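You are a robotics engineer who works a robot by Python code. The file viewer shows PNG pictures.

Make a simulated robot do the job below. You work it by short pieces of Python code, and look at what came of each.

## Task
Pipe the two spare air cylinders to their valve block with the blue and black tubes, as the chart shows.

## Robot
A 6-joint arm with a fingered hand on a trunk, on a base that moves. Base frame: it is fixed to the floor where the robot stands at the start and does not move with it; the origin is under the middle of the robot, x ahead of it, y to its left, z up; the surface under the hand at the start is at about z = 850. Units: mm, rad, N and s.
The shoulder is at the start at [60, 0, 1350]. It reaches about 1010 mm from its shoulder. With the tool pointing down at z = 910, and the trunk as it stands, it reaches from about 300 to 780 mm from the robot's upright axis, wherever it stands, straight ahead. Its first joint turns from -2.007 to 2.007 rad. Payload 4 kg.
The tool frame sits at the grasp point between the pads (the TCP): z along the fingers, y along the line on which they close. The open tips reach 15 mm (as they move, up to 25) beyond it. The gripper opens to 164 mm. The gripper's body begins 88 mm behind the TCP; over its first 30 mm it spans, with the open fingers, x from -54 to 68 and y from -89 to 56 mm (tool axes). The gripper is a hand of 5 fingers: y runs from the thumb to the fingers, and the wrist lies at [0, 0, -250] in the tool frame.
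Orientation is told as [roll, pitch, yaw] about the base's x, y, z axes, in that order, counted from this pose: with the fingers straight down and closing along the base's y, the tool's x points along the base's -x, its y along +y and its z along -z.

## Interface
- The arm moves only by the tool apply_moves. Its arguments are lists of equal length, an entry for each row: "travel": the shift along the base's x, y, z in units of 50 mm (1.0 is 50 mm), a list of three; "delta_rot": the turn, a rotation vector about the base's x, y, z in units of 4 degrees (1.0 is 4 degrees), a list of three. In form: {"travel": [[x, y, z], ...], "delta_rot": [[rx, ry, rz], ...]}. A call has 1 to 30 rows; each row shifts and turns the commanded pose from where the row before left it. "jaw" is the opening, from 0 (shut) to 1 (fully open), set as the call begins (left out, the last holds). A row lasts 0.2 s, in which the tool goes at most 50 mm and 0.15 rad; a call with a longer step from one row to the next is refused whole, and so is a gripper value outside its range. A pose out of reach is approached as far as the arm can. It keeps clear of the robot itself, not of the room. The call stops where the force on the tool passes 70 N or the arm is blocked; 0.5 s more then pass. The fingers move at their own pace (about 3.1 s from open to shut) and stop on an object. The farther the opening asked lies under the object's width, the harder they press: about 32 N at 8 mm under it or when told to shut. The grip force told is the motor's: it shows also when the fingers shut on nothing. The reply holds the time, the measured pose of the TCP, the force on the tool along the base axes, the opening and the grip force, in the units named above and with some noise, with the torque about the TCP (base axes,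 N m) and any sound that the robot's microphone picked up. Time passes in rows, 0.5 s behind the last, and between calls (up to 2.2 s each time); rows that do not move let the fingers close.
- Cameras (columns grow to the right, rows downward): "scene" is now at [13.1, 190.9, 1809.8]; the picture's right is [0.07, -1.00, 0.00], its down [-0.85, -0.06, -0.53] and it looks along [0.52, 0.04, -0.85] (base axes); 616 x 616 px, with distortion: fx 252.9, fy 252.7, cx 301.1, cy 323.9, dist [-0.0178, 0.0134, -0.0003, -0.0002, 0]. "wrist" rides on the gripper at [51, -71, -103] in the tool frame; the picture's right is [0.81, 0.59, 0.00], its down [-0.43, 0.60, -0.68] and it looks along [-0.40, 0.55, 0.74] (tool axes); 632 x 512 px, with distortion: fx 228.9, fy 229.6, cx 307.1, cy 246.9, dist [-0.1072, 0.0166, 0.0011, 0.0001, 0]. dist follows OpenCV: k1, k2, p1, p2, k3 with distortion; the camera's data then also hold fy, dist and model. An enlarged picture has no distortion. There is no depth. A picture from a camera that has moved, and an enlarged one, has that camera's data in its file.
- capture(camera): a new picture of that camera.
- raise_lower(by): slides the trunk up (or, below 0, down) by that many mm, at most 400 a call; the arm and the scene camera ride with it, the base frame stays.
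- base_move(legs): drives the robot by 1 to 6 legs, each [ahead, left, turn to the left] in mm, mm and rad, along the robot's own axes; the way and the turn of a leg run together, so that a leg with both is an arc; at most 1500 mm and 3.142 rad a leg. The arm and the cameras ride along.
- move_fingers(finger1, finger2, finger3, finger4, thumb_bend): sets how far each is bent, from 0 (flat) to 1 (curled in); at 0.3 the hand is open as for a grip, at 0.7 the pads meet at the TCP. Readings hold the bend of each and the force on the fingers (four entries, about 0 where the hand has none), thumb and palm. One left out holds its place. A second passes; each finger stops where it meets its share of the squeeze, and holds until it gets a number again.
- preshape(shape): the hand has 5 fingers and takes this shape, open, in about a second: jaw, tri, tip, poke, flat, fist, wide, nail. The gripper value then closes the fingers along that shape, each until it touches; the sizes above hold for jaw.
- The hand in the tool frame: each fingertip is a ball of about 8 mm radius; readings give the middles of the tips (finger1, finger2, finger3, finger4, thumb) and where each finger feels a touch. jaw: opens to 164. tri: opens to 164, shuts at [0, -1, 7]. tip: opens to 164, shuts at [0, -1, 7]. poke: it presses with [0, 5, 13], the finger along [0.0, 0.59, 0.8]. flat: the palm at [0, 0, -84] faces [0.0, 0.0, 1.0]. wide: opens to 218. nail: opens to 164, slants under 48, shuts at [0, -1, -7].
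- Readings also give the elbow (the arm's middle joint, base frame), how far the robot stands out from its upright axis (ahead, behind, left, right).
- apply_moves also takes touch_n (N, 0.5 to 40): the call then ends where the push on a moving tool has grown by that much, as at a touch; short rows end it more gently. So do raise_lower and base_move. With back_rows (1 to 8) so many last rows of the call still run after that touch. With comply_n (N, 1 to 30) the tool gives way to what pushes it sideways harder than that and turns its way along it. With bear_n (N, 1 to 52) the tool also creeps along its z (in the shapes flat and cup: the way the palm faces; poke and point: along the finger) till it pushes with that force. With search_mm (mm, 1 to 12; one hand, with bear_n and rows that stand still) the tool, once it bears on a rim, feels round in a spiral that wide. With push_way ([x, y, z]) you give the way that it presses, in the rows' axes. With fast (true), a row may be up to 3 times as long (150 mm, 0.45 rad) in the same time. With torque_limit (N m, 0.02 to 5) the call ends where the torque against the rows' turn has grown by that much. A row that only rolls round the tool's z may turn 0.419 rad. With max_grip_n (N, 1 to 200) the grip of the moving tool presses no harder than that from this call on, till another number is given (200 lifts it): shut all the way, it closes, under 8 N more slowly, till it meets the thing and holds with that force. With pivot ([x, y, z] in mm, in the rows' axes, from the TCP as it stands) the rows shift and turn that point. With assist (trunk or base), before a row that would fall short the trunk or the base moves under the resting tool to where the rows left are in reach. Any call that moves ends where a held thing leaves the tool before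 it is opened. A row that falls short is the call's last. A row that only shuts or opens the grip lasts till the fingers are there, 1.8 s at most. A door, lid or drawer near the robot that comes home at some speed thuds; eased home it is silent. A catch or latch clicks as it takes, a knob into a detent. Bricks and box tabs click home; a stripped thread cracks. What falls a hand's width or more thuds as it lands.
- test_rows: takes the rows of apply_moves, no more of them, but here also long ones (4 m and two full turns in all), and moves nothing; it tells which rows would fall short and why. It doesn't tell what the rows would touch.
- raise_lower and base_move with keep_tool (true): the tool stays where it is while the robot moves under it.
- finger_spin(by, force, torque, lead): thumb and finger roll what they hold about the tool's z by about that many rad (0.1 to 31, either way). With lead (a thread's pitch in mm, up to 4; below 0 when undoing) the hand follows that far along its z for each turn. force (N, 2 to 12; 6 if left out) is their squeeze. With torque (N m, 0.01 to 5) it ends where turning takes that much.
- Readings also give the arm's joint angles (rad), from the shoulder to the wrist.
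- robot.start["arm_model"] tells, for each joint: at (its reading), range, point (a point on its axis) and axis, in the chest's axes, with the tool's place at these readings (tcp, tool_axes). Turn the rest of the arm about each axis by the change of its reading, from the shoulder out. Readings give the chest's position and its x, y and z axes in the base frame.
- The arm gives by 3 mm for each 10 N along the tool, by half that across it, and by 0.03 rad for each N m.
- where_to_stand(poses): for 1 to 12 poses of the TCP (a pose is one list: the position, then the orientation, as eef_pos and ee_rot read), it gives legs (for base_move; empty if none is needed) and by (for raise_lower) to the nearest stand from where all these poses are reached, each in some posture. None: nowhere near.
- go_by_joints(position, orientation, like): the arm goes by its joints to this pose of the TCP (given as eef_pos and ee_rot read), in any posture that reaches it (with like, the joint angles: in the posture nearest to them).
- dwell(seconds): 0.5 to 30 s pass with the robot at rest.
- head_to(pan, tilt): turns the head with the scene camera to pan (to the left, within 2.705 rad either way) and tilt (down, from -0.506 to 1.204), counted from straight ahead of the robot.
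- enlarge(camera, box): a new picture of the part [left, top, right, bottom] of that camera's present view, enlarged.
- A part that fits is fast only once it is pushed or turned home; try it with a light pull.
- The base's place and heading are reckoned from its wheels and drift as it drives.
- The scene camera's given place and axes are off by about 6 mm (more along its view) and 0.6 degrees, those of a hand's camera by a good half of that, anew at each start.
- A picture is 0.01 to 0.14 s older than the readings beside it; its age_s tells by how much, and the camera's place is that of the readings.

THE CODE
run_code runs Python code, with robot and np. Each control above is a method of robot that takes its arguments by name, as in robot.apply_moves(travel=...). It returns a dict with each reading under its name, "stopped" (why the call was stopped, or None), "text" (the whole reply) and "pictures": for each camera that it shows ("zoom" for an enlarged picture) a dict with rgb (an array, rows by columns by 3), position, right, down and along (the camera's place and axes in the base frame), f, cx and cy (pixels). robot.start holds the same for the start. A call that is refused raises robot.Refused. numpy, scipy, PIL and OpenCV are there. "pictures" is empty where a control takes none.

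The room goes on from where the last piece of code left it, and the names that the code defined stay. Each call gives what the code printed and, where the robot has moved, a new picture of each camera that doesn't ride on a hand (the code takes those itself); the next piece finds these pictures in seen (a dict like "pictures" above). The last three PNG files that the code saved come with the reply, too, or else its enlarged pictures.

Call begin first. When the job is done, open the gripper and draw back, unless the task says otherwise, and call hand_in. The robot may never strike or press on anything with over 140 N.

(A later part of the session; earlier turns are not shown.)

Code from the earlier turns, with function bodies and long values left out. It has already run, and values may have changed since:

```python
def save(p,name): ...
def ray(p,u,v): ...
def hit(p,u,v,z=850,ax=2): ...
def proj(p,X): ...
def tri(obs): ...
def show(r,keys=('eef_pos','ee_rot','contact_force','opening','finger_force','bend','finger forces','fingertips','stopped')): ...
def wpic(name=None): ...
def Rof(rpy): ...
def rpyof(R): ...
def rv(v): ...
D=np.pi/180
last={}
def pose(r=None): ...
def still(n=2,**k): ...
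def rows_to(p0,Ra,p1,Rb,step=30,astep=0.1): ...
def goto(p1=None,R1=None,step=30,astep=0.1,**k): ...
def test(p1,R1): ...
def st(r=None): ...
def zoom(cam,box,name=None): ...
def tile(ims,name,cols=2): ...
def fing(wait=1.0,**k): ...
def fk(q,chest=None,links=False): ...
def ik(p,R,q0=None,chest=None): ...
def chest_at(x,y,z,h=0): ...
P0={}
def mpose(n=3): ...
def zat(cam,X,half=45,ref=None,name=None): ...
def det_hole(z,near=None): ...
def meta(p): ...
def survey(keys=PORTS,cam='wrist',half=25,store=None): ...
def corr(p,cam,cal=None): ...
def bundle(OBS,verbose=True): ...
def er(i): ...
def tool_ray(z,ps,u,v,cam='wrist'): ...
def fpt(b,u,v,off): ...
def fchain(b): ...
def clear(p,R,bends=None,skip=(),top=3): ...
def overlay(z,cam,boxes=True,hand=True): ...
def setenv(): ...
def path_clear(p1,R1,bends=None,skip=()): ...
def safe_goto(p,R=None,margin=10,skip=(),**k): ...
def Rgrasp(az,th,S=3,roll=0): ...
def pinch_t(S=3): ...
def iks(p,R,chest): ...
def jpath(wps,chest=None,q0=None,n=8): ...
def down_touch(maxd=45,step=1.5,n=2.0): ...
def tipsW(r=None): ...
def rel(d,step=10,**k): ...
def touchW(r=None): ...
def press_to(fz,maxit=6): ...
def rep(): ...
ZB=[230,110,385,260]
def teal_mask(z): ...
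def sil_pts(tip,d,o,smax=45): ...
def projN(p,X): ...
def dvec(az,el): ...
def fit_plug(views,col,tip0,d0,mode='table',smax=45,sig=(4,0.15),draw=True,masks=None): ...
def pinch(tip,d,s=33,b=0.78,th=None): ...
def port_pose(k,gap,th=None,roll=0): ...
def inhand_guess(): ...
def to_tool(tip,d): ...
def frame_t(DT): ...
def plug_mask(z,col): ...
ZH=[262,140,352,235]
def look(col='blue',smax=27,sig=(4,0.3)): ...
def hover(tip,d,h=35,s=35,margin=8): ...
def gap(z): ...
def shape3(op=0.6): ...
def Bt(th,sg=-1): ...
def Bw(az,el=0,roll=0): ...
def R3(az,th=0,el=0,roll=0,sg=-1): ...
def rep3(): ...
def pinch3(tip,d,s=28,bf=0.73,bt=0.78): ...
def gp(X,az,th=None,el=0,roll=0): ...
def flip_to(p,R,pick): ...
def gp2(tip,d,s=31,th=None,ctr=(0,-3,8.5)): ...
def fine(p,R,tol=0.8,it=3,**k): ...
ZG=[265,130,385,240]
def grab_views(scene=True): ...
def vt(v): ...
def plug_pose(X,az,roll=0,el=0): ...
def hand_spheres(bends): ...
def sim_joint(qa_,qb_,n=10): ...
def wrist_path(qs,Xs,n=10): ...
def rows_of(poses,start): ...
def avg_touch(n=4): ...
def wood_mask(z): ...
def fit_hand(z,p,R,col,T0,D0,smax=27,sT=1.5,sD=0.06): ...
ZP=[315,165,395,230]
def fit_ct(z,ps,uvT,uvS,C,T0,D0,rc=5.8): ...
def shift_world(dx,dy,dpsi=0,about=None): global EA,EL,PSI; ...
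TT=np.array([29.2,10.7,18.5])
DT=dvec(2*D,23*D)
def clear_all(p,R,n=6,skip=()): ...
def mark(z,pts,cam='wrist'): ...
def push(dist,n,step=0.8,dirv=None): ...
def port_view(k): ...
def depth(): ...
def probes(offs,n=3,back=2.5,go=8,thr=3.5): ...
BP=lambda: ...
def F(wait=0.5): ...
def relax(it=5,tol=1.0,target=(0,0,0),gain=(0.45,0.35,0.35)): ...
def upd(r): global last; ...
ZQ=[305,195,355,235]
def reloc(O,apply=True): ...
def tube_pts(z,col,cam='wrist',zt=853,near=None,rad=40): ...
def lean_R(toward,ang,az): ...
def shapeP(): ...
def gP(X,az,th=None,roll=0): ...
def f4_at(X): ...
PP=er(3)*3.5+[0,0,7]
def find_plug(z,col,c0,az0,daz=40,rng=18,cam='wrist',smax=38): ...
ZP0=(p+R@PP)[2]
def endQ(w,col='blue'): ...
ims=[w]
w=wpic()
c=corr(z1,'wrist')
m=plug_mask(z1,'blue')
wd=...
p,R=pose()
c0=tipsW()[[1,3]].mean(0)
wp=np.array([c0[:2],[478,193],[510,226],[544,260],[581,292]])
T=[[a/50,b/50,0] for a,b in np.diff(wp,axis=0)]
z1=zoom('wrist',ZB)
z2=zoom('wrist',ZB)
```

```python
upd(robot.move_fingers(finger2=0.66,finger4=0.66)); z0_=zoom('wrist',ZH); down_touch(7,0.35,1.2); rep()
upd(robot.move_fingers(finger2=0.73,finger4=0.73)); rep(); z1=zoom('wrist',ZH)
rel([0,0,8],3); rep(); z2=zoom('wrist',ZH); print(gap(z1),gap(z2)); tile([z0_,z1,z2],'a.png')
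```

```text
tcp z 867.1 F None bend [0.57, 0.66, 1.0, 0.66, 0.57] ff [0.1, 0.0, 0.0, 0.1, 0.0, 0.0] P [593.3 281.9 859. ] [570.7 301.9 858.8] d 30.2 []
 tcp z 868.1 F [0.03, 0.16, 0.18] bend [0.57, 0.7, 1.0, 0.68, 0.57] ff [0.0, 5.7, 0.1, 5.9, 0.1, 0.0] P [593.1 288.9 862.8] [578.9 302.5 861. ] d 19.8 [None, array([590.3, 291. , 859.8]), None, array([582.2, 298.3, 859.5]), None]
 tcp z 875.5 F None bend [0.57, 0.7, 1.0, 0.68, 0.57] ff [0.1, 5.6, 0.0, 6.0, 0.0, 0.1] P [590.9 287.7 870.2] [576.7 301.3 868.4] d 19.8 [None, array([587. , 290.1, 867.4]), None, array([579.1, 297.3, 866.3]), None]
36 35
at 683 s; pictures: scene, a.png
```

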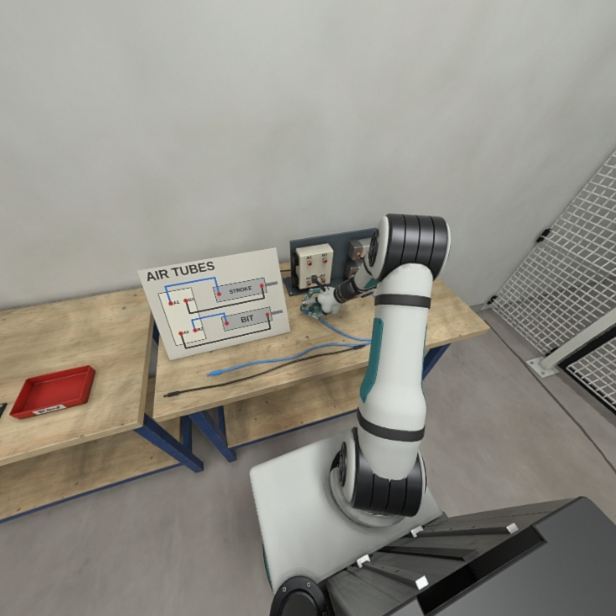

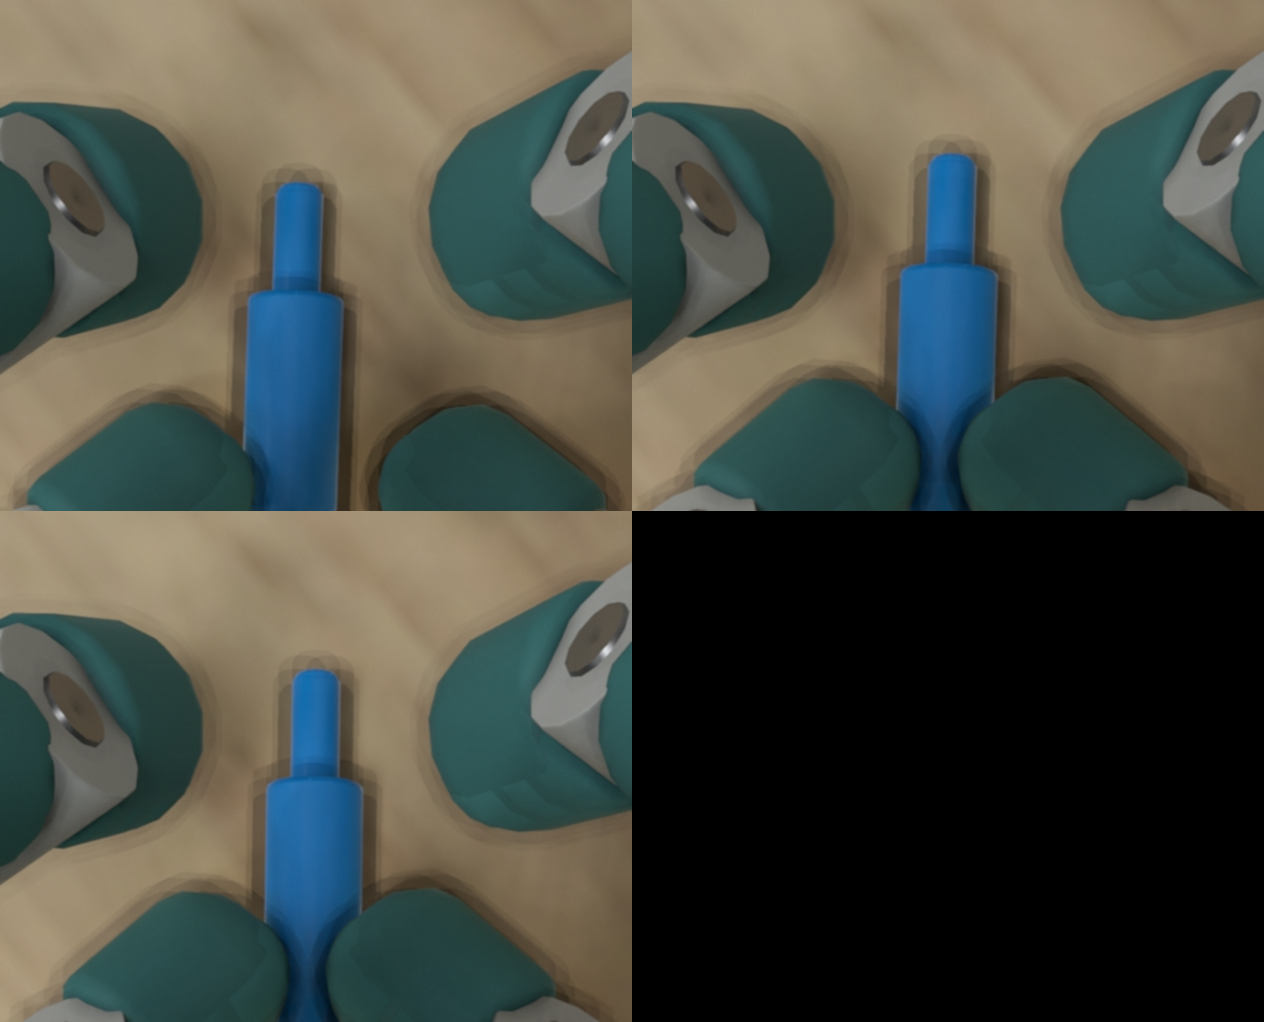

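```python
p,R=pose(); Xc=p+R@PP
goto(*gP([575,255,Xc[2]],30*D),step=6,astep=0.04); down_touch(14,0.7,1.5); rep()
upd(robot.move_fingers(finger2=0.66,finger4=0.66)); rel([0,0,0.6]); z0_=zoom('wrist',ZH)
rel(dvec(30*D,0)*6,6); z1=zoom('wrist',ZH); tile([z0_,z1],'a.png'); rep()
```

```text
tcp z 868.1 F None bend [0.57, 0.7, 1.0, 0.68, 0.57] ff [0.0, 5.9, 0.0, 6.0, 0.0, 0.0] P [581.1 250.2 862.9] [571.4 267.3 860.9] d 19.8 [None, array([578.6, 253.7, 859.4]), None, array([572.3, 262.5, 858.8]), None]
 tcp z 868.6 F None bend [0.57, 0.66, 1.0, 0.66, 0.57] ff [0.1, 0.0, 0.0, 0.1, 0.0, 0.0] P [587.2 245.  860.2] [572.4 271.4 860. ] d 30.2 []
at 691 s; pictures: scene, a.png
```

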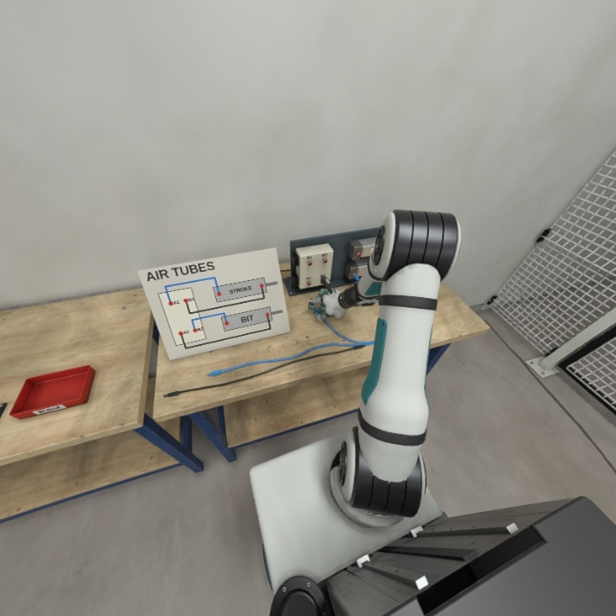

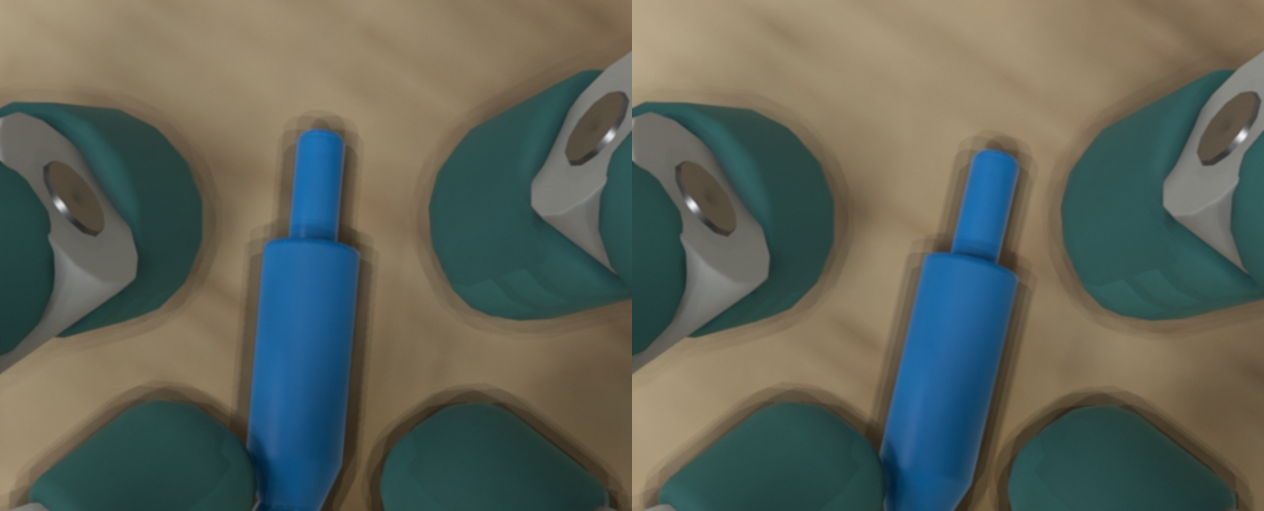

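```python
fw=dvec(26*D,0); lf=dvec(116*D,0)
upd(robot.apply_moves(travel=[list((fw*11+lf*2.5+[0,0,0.5])/50)],delta_rot=[[0,0,0]])); z0_=zoom('wrist',ZH)
upd(robot.move_fingers(finger2=0.672,finger4=0.672)); z1=zoom('wrist',ZH); down_touch(4,0.35,1.2); rep(); z2=zoom('wrist',ZH); tile([z0_,z1,z2],'a.png')
```

```text
tcp z 866.9 F None bend [0.57, 0.67, 1.0, 0.67, 0.57] ff [0.0, 0.8, 0.0, 0.6, 0.0, 0.0] P [596.6 256.  859.1] [581.6 277.6 859.8] d 26.3 [None, array([595.5, 261.8, 855.4]), None, array([583.1, 271.4, 856.4]), None]
at 694 s; pictures: scene, a.png
```

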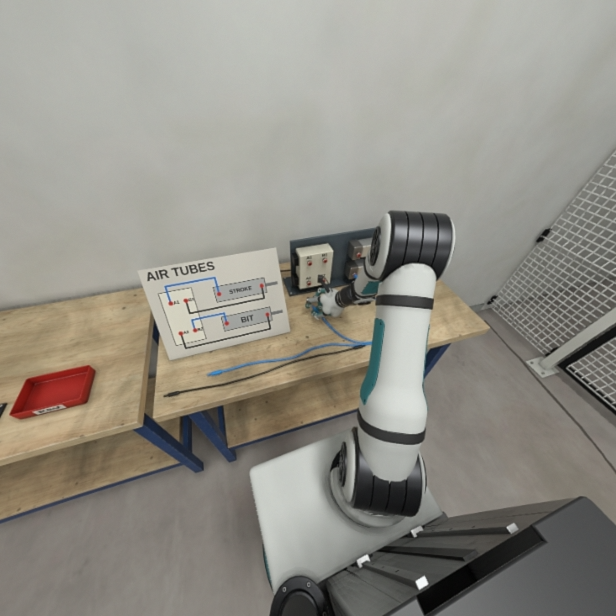

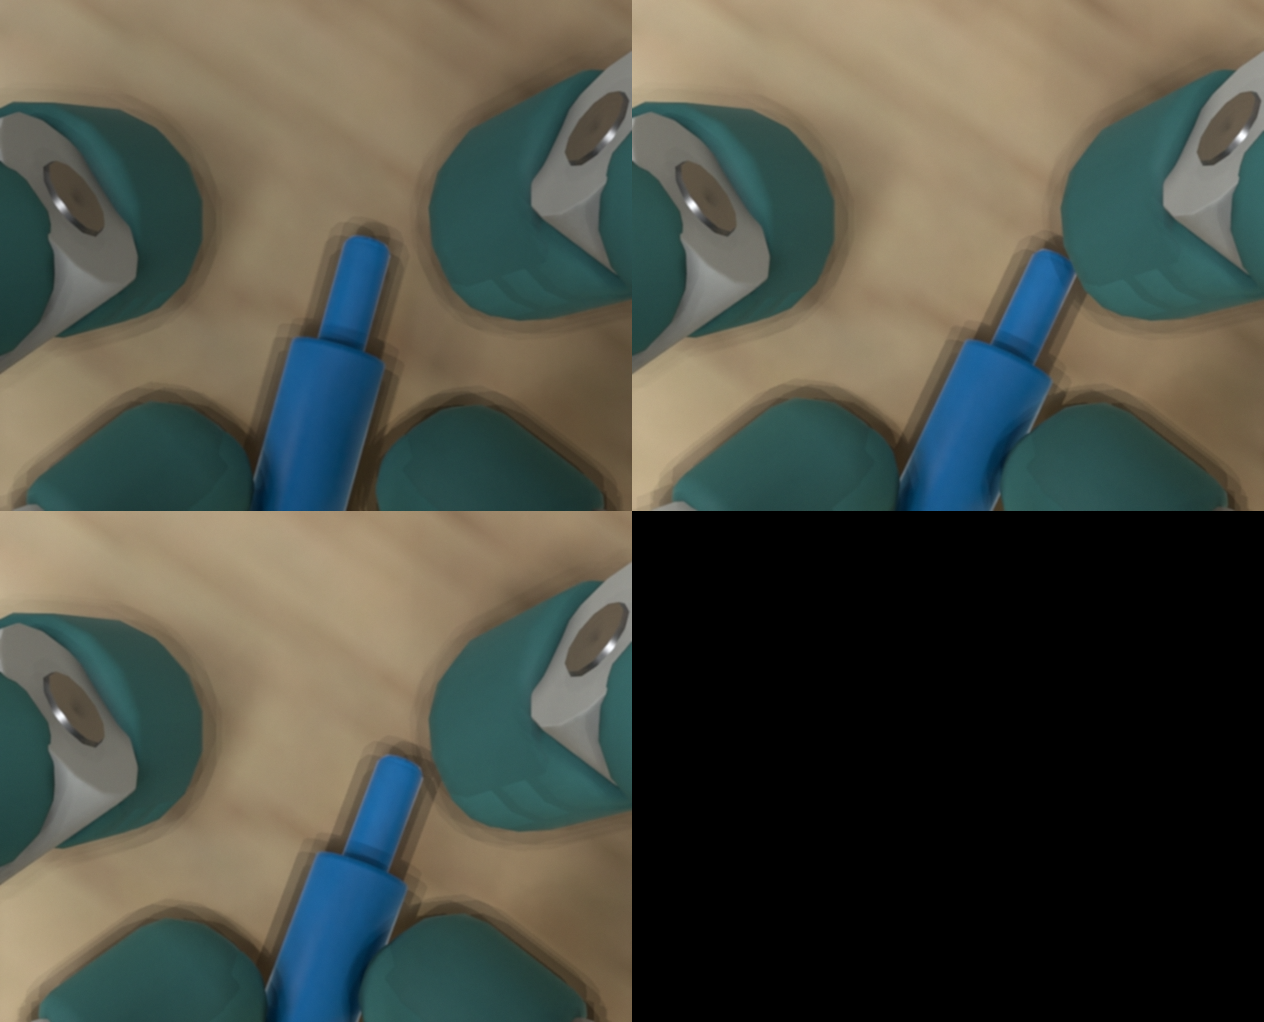

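```python
upd(robot.move_fingers(finger2=0.735,finger4=0.735)); rep(); z1=zoom('wrist',ZH)
rel([0,0,8],3); rep(); z2=zoom('wrist',ZH); print(gap(z1),gap(z2)); tile([z1,z2],'a.png')
```

```text
tcp z 867.0 F [-0.25, 0.0, 0.96] bend [0.57, 0.68, 1.0, 0.68, 0.57] ff [0.1, 4.0, 0.0, 4.5, 0.0, 0.0] P [596.5 258.4 861.3] [586.6 277.2 860.2] d 21.2 [None, array([595.4, 263.5, 858.6]), None, array([587.8, 272.2, 856.9]), None]
 tcp z 875.5 F None bend [0.57, 0.71, 1.0, 0.71, 0.57] ff [0.0, 0.0, 0.1, 0.1, 0.0, 0.1] P [593.7 259.8 870.8] [589.1 271.6 871.6] d 12.7 []
50 0
at 696 s; pictures: scene, a.png
```

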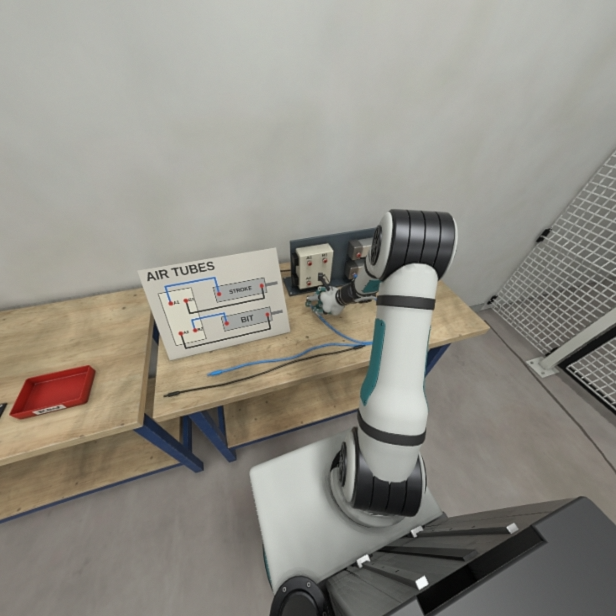

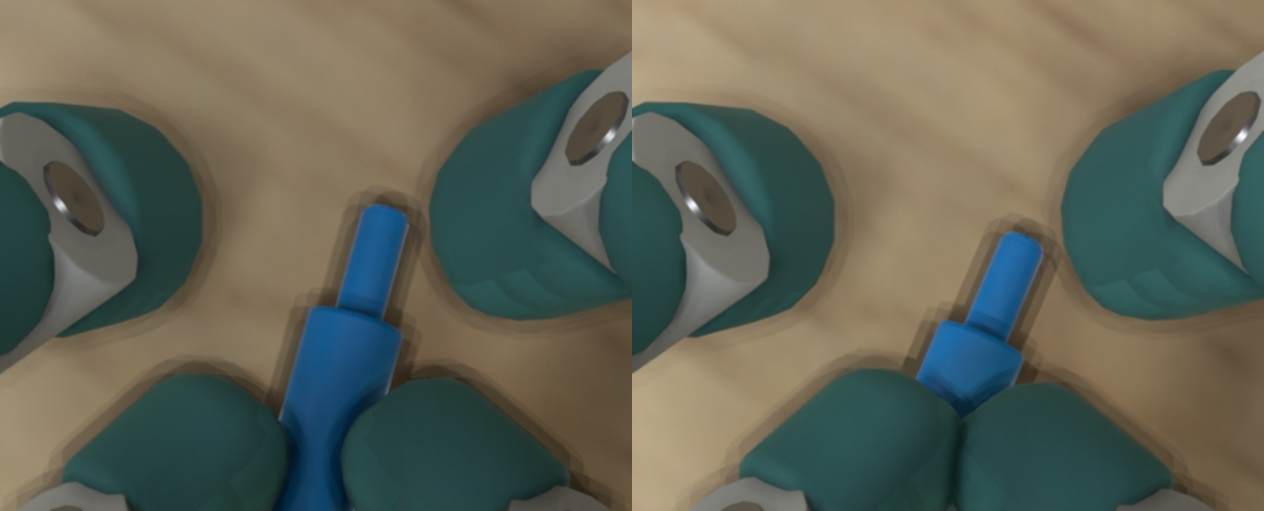

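```python
w=wpic(); tile([w,zoom('wrist',ZB)],'a.png')
```

```text
at 697 s; pictures: a.png
```

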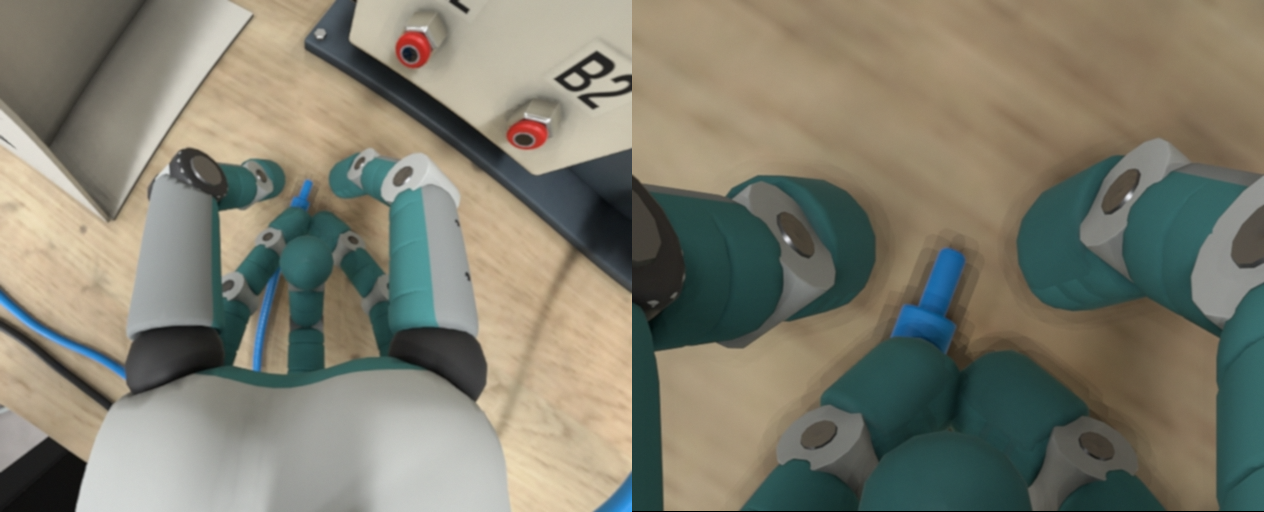

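```python
print(PP,TT,DT,ZB,ZH,ZG,ZP,ZQ)
w=robot.capture(camera='wrist')['pictures']['wrist']
z=zoom('wrist',ZB)
tile([w['rgb'],z['rgb']],'a.png',2)
rep()
```

```text
[-2.1  2.8  7. ] [29.2 10.7 18.5] [0.9 0.  0.4] [230, 110, 385, 260] [262, 140, 352, 235] [265, 130, 385, 240] [315, 165, 395, 230] [305, 195, 355, 235]
 tcp z 875.5 F None bend [0.57, 0.71, 1.0, 0.71, 0.57] ff [0.0, 0.0, 0.1, 0.1, 0.0, 0.1] P [593.7 259.8 870.8] [589.1 271.6 871.6] d 12.7 []
at 697 s; pictures: a.png
```

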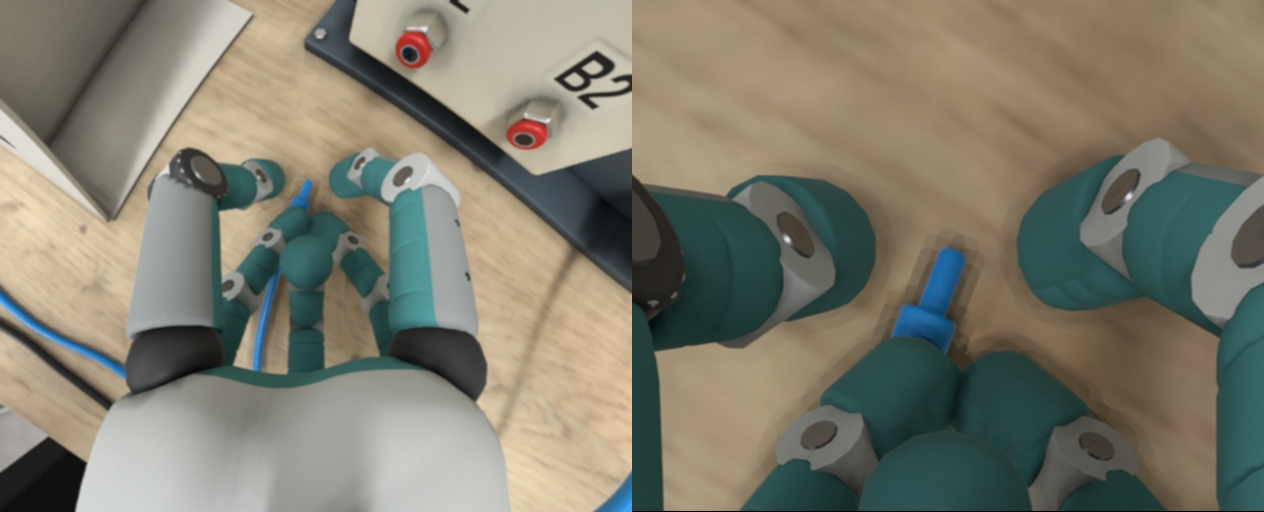

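```python
c=corr(z,'wrist')
a=hit(c,321,250,856); b=hit(c,293,325,856); print(a,b,np.arctan2(*(a-b)[1::-1])/D)
d=(a-b)/np.linalg.norm(a-b); X=a-d*31; X[2]=871
for az in (8,14,20):
    p1,R1=gP([X[0],X[1]+2,860],az*D); print(az,p1,clear_all(p1,R1))
```

```text
[620.  280.9 856. ] [603.6 278.1 856. ] 9.616319281008812
8 [587.4 277.4 867.5] [(4.2, 'table', 'f2.2'), (4.2, 'table', 'f4.2'), (12.1, 'table', 'f2.1'), (12.1, 'table', 'f4.1'), (17.3, 'table', 'f3.0'), (17.3, 'table', 'f3.1')]
14 [587.4 277.2 867.5] [(4.2, 'table', 'f2.2'), (4.2, 'table', 'f4.2'), (12.1, 'table', 'f2.1'), (12.1, 'table', 'f4.1'), (17.3, 'table', 'f3.0'), (17.3, 'table', 'f3.1')]
20 [587.5 277.  867.5] [(4.2, 'table', 'f2.2'), (4.2, 'table', 'f4.2'), (12.1, 'table', 'f2.1'), (12.1, 'table', 'f4.1'), (17.3, 'table', 'f3.0'), (17.3, 'table', 'f3.1')]
at 697 s; pictures: none, as the robot has not moved
```

```python
upd(robot.move_fingers(finger2=0.6,finger4=0.6))
p1,R1=gP([589,278,871],10*D); goto(p1,R1,step=8,astep=0.09); rep()
z=zoom('wrist',ZB)
try:
    tip,d,ims=find_plug(z,'blue',[593,277,856],10*D,daz=25,rng=15)
except Exception as e: print(e); ims=[z]
X=tip-d*31; X[2]=865; az=np.arctan2(d[1],d[0]); print(X,az/D)
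if np.linalg.norm(X[:2]-[589,277])<12 and abs(az/D-10)<15:
    p1,R1=gP(X,az); goto(p1,R1,step=5,astep=0.06); down_touch(10,0.8,1.5); rel([0,0,0.8]); rep()
z2=zoom('wrist',ZB)
tile([ims[0],z2],'a.png',2)
```

```text
tcp z 876.8 F None bend [0.57, 0.6, 1.0, 0.6, 0.57] ff [0.1, 0.1, 0.0, 0.0, 0.1, 0.1] P [589.6 251.4 865.8] [579.9 305.1 865.6] d 54.6 []
search score 0.51 plug tip [614. 297. 856.] az 13.8 el 0.0 med res 0.08 n 52
[583.9 289.6 865. ] 13.815736882883145
at 700 s; pictures: scene, a.png
```

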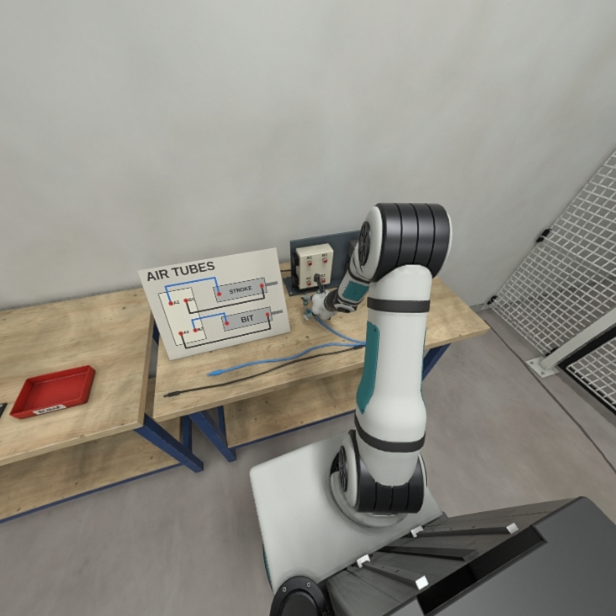

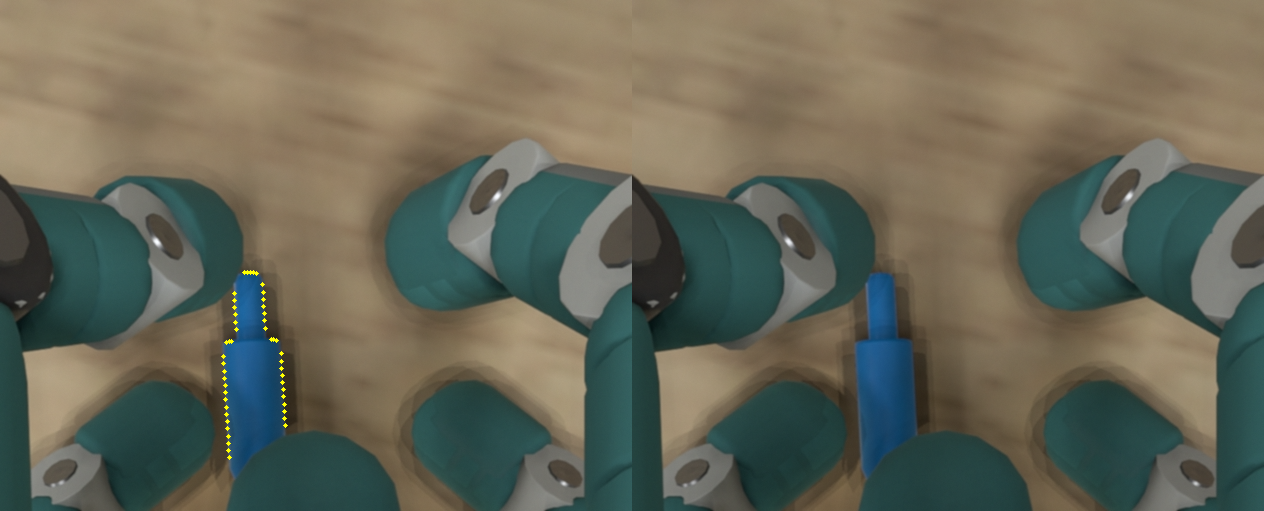

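```python
p1,R1=gP([584,288,867.5],13*D); goto(p1,R1,step=12,astep=0.09)
down_touch(10,0.8,1.5); rel([0,0,0.8]); rep()
z=zoom('wrist',ZB)
tip,d,ims=find_plug(z,'blue',[583,294,856],13*D,daz=25,rng=15)
tile([ims[0]],'a.png',1)
```

```text
tcp z 871.4 F None bend [0.57, 0.59, 1.0, 0.6, 0.57] ff [0.0, 0.5, 0.1, 0.0, 0.0, 0.1] P [585.1 259.4 860.3] [572.3 313.5 859.6] d 55.6 [None, array([586.5, 262.4, 850.2]), None, None, None]
search score 0.27 plug tip [614.7 297.2 856. ] az 13.5 el -0.0 med res 0.05 n 57
at 703 s; pictures: scene, a.png
```

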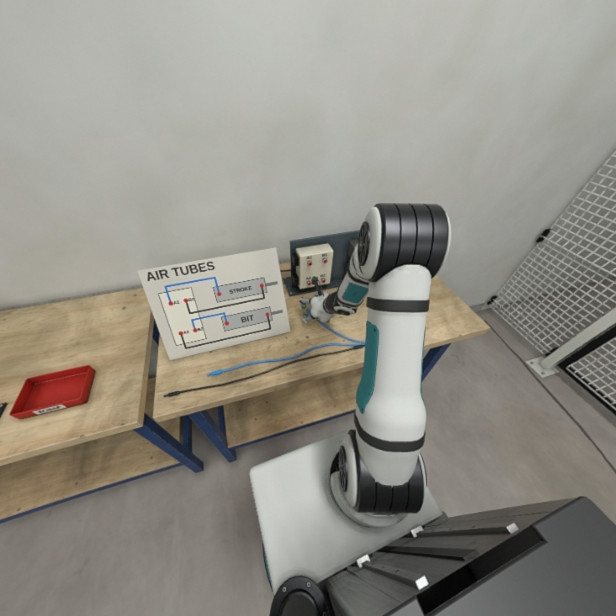

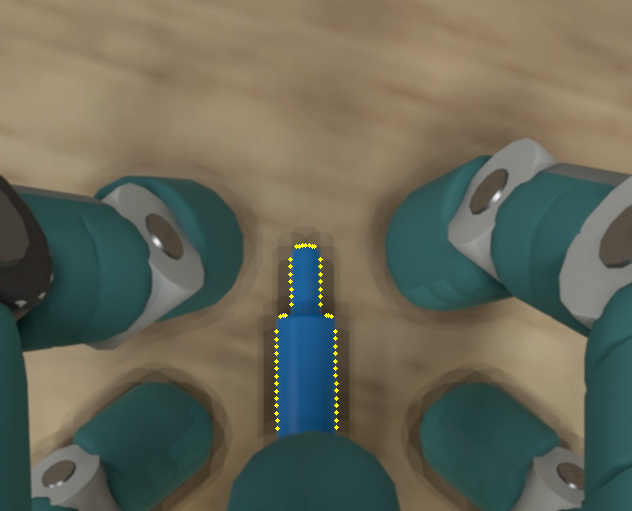

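```python
X=tip-d*30.5; az=np.arctan2(d[1],d[0]); X[2]=868
p1,R1=gP(X,az); p1[2]=pose()[0][2]+2; fine(p1,R1)
upd(robot.move_fingers(finger2=0.64,finger4=0.64)); down_touch(12,0.6,1.5); rel([0,0,0.8]); rep()
upd(robot.move_fingers(finger2=0.672,finger4=0.672)); down_touch(5,0.35,1.2); rep()
z1=zoom('wrist',ZH)
tile([z1],'a.png',1)
```

```text
tcp z 869.4 F None bend [0.57, 0.64, 1.0, 0.64, 0.57] ff [0.0, 0.0, 0.0, 0.1, 0.0, 0.0] P [585.2 270.4 859.4] [576.7 308.2 859.9] d 38.7 []
 tcp z 868.7 F None bend [0.57, 0.67, 1.0, 0.67, 0.57] ff [0.0, 0.2, 0.1, 2.5, 0.1, 0.0] P [586.8 278.4 860.9] [581.7 302.7 860.2] d 24.8 [None, None, None, array([584.4, 301.6, 850.9]), None]
at 713 s; pictures: scene, a.png
```

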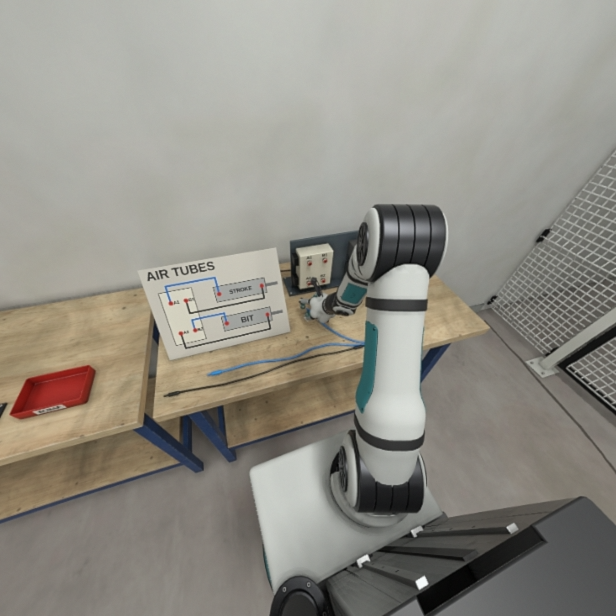

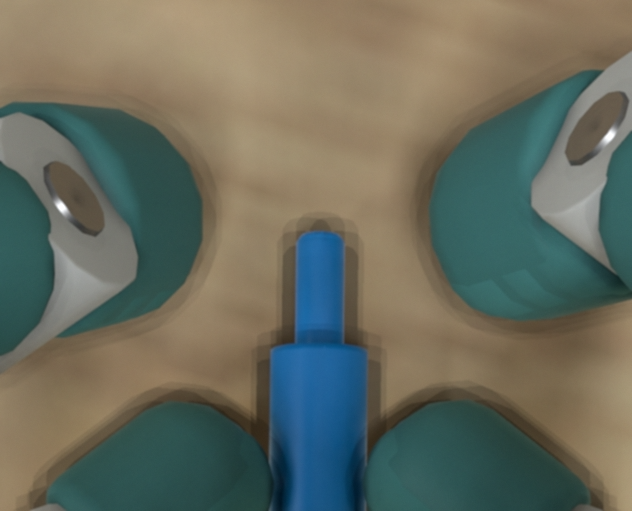

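```python
COL='blue'
upd(robot.move_fingers(finger2=0.745,finger4=0.745)); rep()
z1=zoom('wrist',ZH); print('gap',gap(z1))
rel([0,0,8],2); rep()
z2=zoom('wrist',ZH); print('gap',gap(z2))
tile([z1,z2],'a.png',2)
```

```text
tcp z 867.1 F [-0.21, 0.01, 0.58] bend [0.57, 0.69, 1.0, 0.68, 0.57] ff [0.0, 6.2, 0.1, 6.5, 0.1, 0.1] P [587.9 279.  861.1] [582.7 300.6 860.2] d 22.2 [None, array([586.5, 283.9, 859.4]), None, array([584.8, 295.1, 859. ]), None]
gap 49
 tcp z 875.3 F None bend [0.57, 0.69, 1.0, 0.68, 0.57] ff [0.0, 6.3, 0.0, 6.5, 0.0, 0.0] P [587.1 279.2 868.4] [583.1 300.6 868.4] d 21.7 [None, array([587.5, 283.8, 867.1]), None, array([584.6, 294.3, 867.2]), None]
gap 49
at 716 s; pictures: scene, a.png
```

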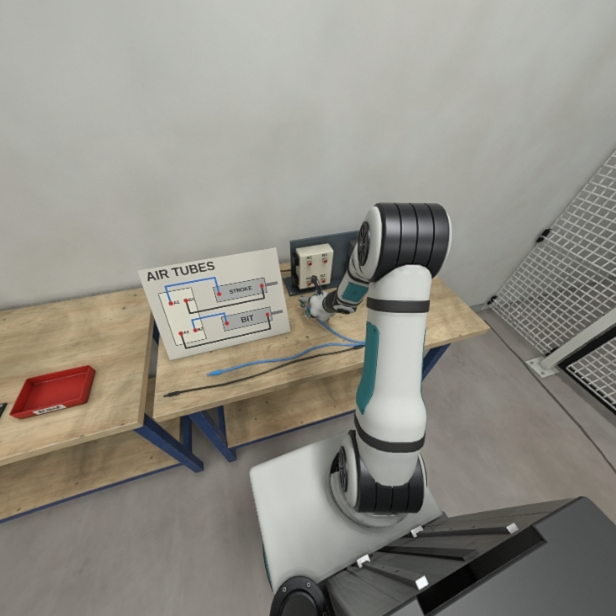

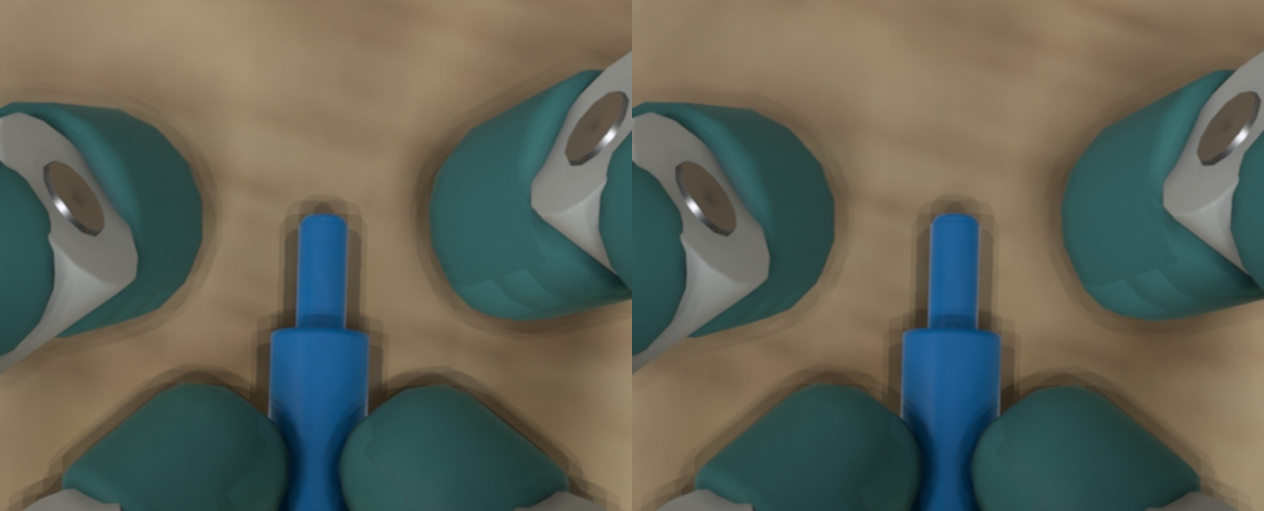

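```python
t1,d1,im1=fit_plug([(z1,'wrist')],'blue',tip,d,mode='table',smax=30)
def camT(z):
    c=corr(z,'wrist'); return np.array(c['position']),np.array([c['right'],c['down'],c['along']]).T
c1,A1_=camT(z1); c2,A2_=camT(z2)
t2=c2+A2_@A1_.T@(t1-c1); d2=A2_@A1_.T@d1
t2b,d2b,im2=fit_plug([(z2,'wrist')],'blue',t2,d2,mode='hand',smax=30)
p,R=pose(); TT=R.T@(t2-p); DT=R.T@d2; print(TT,DT,R.T@(t2b-p),R.T@d2b)
KEY='B2'
def hand_for(X,az,el=0,R0=None):
    # smallest turn of present hand (yaw about z, then pitch) that brings held plug to az/el
    p,R=pose(); R=R if R0 is None else R0; dw=R@DT; a=np.arctan2(dw[1],dw[0]); e=np.arcsin(dw[2])
    Rn=Bw(az,el)@Bw(a,e).T@R; return np.array(X)-Rn@TT,Rn
for s in (-30,-10,0,6,12):
    p1,R1=hand_for(P0[KEY]+EA*s,PSI); print(s,p1,clear_all(p1,R1,4))
p1,R1=hand_for(P0[KEY]+EA*-25,PSI); print(test(p1,R1))
tile([im1[0],im2[0]],'a.png',2)
```

```text
plug tip [616.8 296.3 856. ] az 11.7 el 0.0 med res 0.06 n 39
plug tip [616.9 296.  863.5] az 11.9 el 3.0 med res 0.03 n 41
[ 11.6 -14.3  30.5] [ 0.5 -0.6  0.7] [ 11.2 -13.9  32. ] [ 0.5 -0.6  0.6]
-30 [602.4 209.3 934.8] [(34.2, 'fitB2', 'f1.2'), (35.5, 'fitB2', 'f5.2'), (43.0, 'fitA2', 'f5.2'), (44.0, 'block', 'f1.2')]
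-10 [622.3 207.9 934.8] [(17.7, 'fitB2', 'f1.2'), (19.1, 'fitB2', 'f5.2'), (24.0, 'block', 'f1.2'), (24.5, 'block', 'f1.1')]
0 [632.3 207.2 934.8] [(12.0, 'fitB2', 'f1.2'), (13.3, 'fitB2', 'f5.2'), (14.0, 'block', 'f1.2'), (14.5, 'block', 'f1.1')]
6 [638.3 206.8 934.8] [(8.0, 'block', 'f1.2'), (8.5, 'block', 'f1.1'), (9.0, 'block', 'f5.2'), (9.9, 'block', 'f5.1')]
12 [644.3 206.4 934.8] [(2.0, 'block', 'f1.2'), (2.5, 'block', 'f1.1'), (3.0, 'block', 'f5.2'), (3.9, 'block', 'f5.1')]
every row is in reach
fingertips at the last pose, as now bent (base frame): [[632.0, 188.0, 949.0], [609.0, 199.0, 929.0], [591.0, 211.0, 984.0], [611.0, 220.0, 929.0], [632.0, 228.0, 949.0]]
at 716 s; pictures: scene, a.png
```

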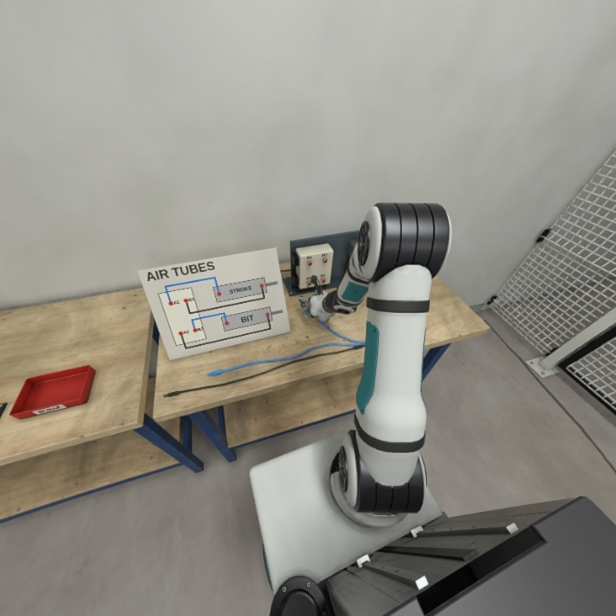

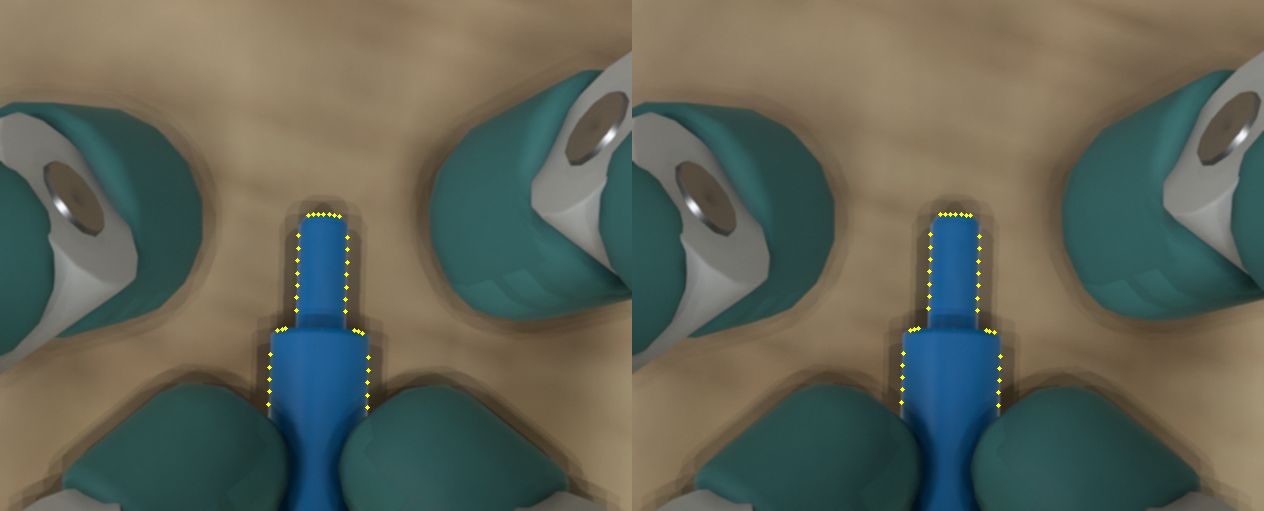

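```python
p0_,R0_=pose(); p1,R1=hand_for(P0[KEY]+EA*-25,PSI)
ims=[]
pm,Rm=hand_for([620,260,900],4*D)
goto(pm,Rm,step=5,astep=0.02); rep(); z=zoom('wrist',ZH); print(gap(z)); ims.append(z)
if last['finger forces'][1]>3:
    goto(p1,R1,step=5,astep=0.02); rep(); z=zoom('wrist',ZH); print(gap(z)); ims.append(z)
ims.append(robot.capture(camera='wrist')['pictures']['wrist'])
ims.append(zat('scene',[600,150,900],70))
tile(ims,'a.png',2)
```

```text
tcp z 910.6 F None bend [0.57, 0.69, 1.0, 0.68, 0.57] ff [0.0, 5.8, 0.0, 6.0, 0.1, 0.0] P [587.1 250.  903.7] [586.1 271.3 903.1] d 21.4 [None, array([587. , 255.8, 902. ]), None, array([586.9, 265.4, 901.6]), None]
44
STOPPED stopped in row 5: the held thing left the tool; the commanded pose is now the measured one
 tcp z 915.6 F None bend [0.57, 0.71, 1.0, 0.71, 0.57] ff [0.0, 0.1, 0.1, 0.1, 0.0, 0.0] P [591.2 240.9 911.6] [591.2 252.9 910.6] d 12.1 []
0
at 720 s; pictures: scene, a.png
```

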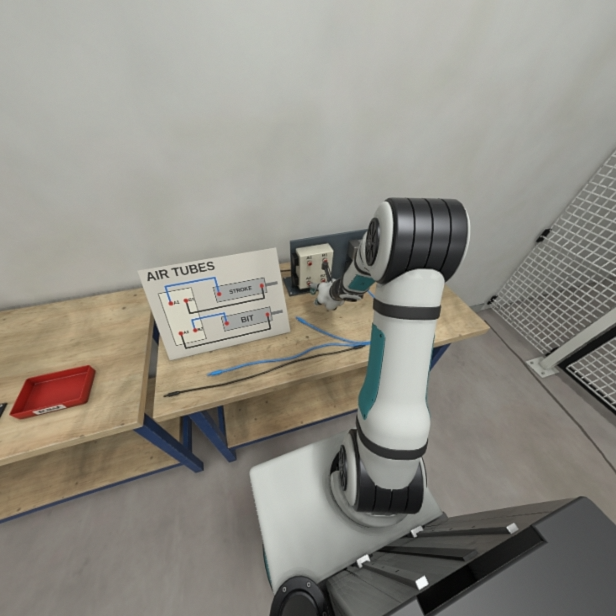

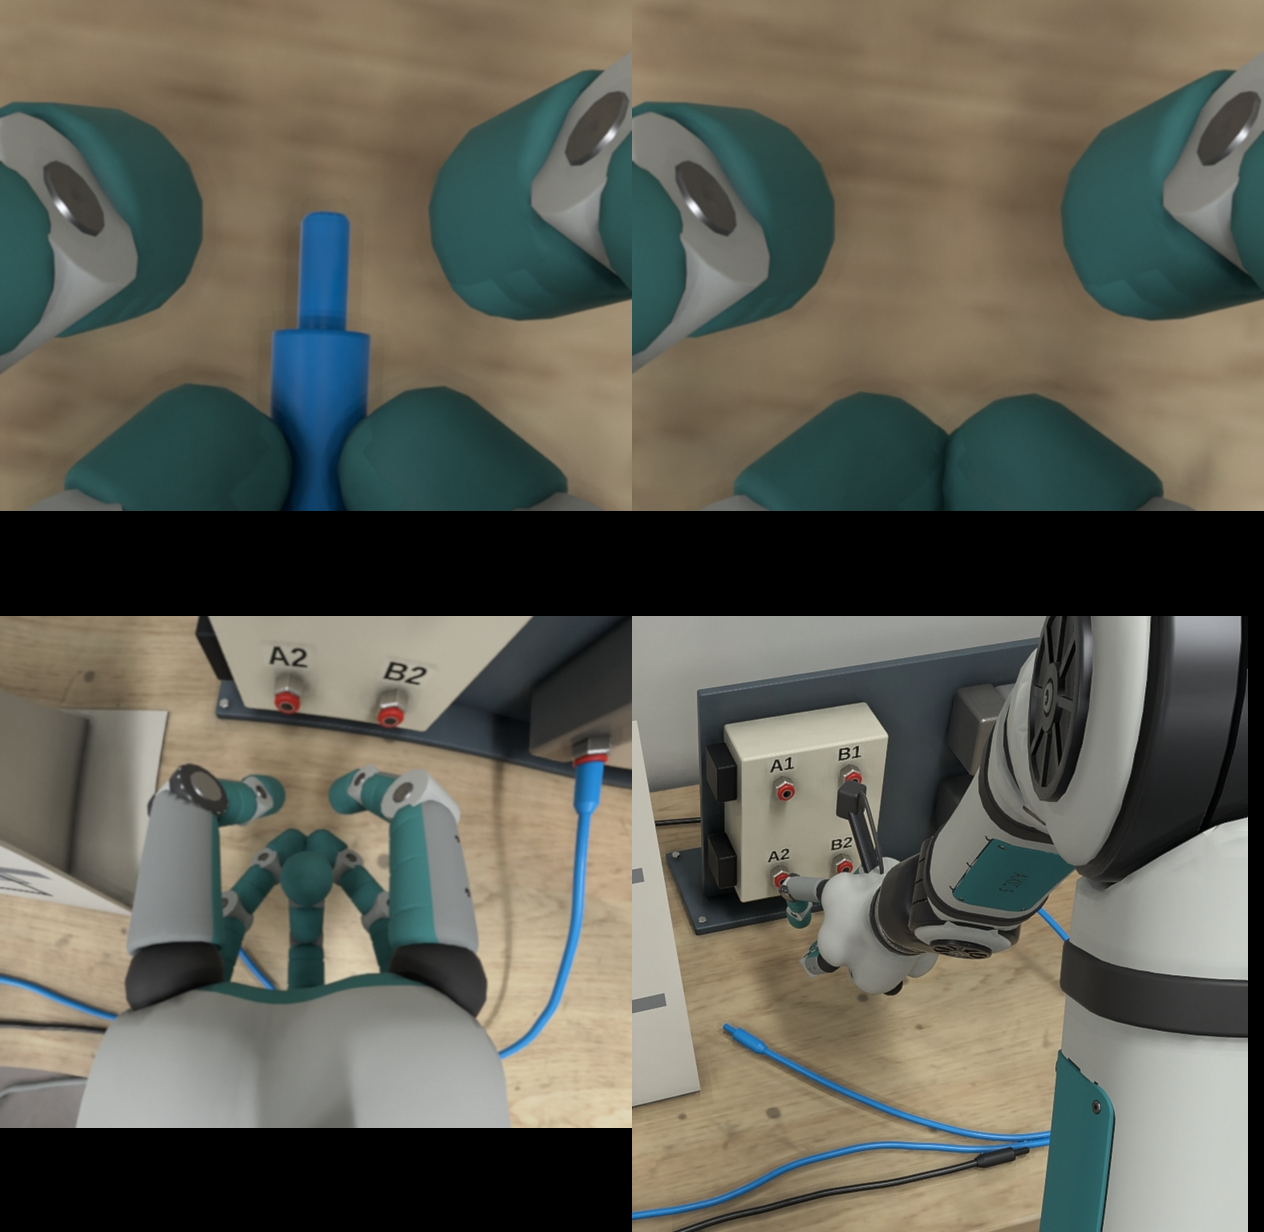

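```python
upd(robot.move_fingers(finger2=0.6,finger4=0.6))
r=safe_goto(np.array([510,230,990.]))
Rd=R3(0,0,sg=1)
print(test(np.array([470,200,1000.]),Rd))
r=safe_goto(np.array([470,200,1000.]),Rd)
print(last['joint angles'],last['eef_pos'])
tile([robot.capture(camera='wrist')['pictures']['wrist'],zat('scene',[560,300,880],70)],'a.png',2)
```

```text
every row is in reach
fingertips at the last pose, as now bent (base frame): [[503.0, 210.0, 993.0], [486.0, 176.0, 994.0], [482.0, 216.0, 1047.0], [443.0, 208.0, 994.0], [470.0, 233.0, 994.0]]
[0.426, 0.328, 0.0, 1.782, 0.003, 1.035, 1.147] [469.8, 198.1, 1000.3]
at 725 s; pictures: scene, a.png
```

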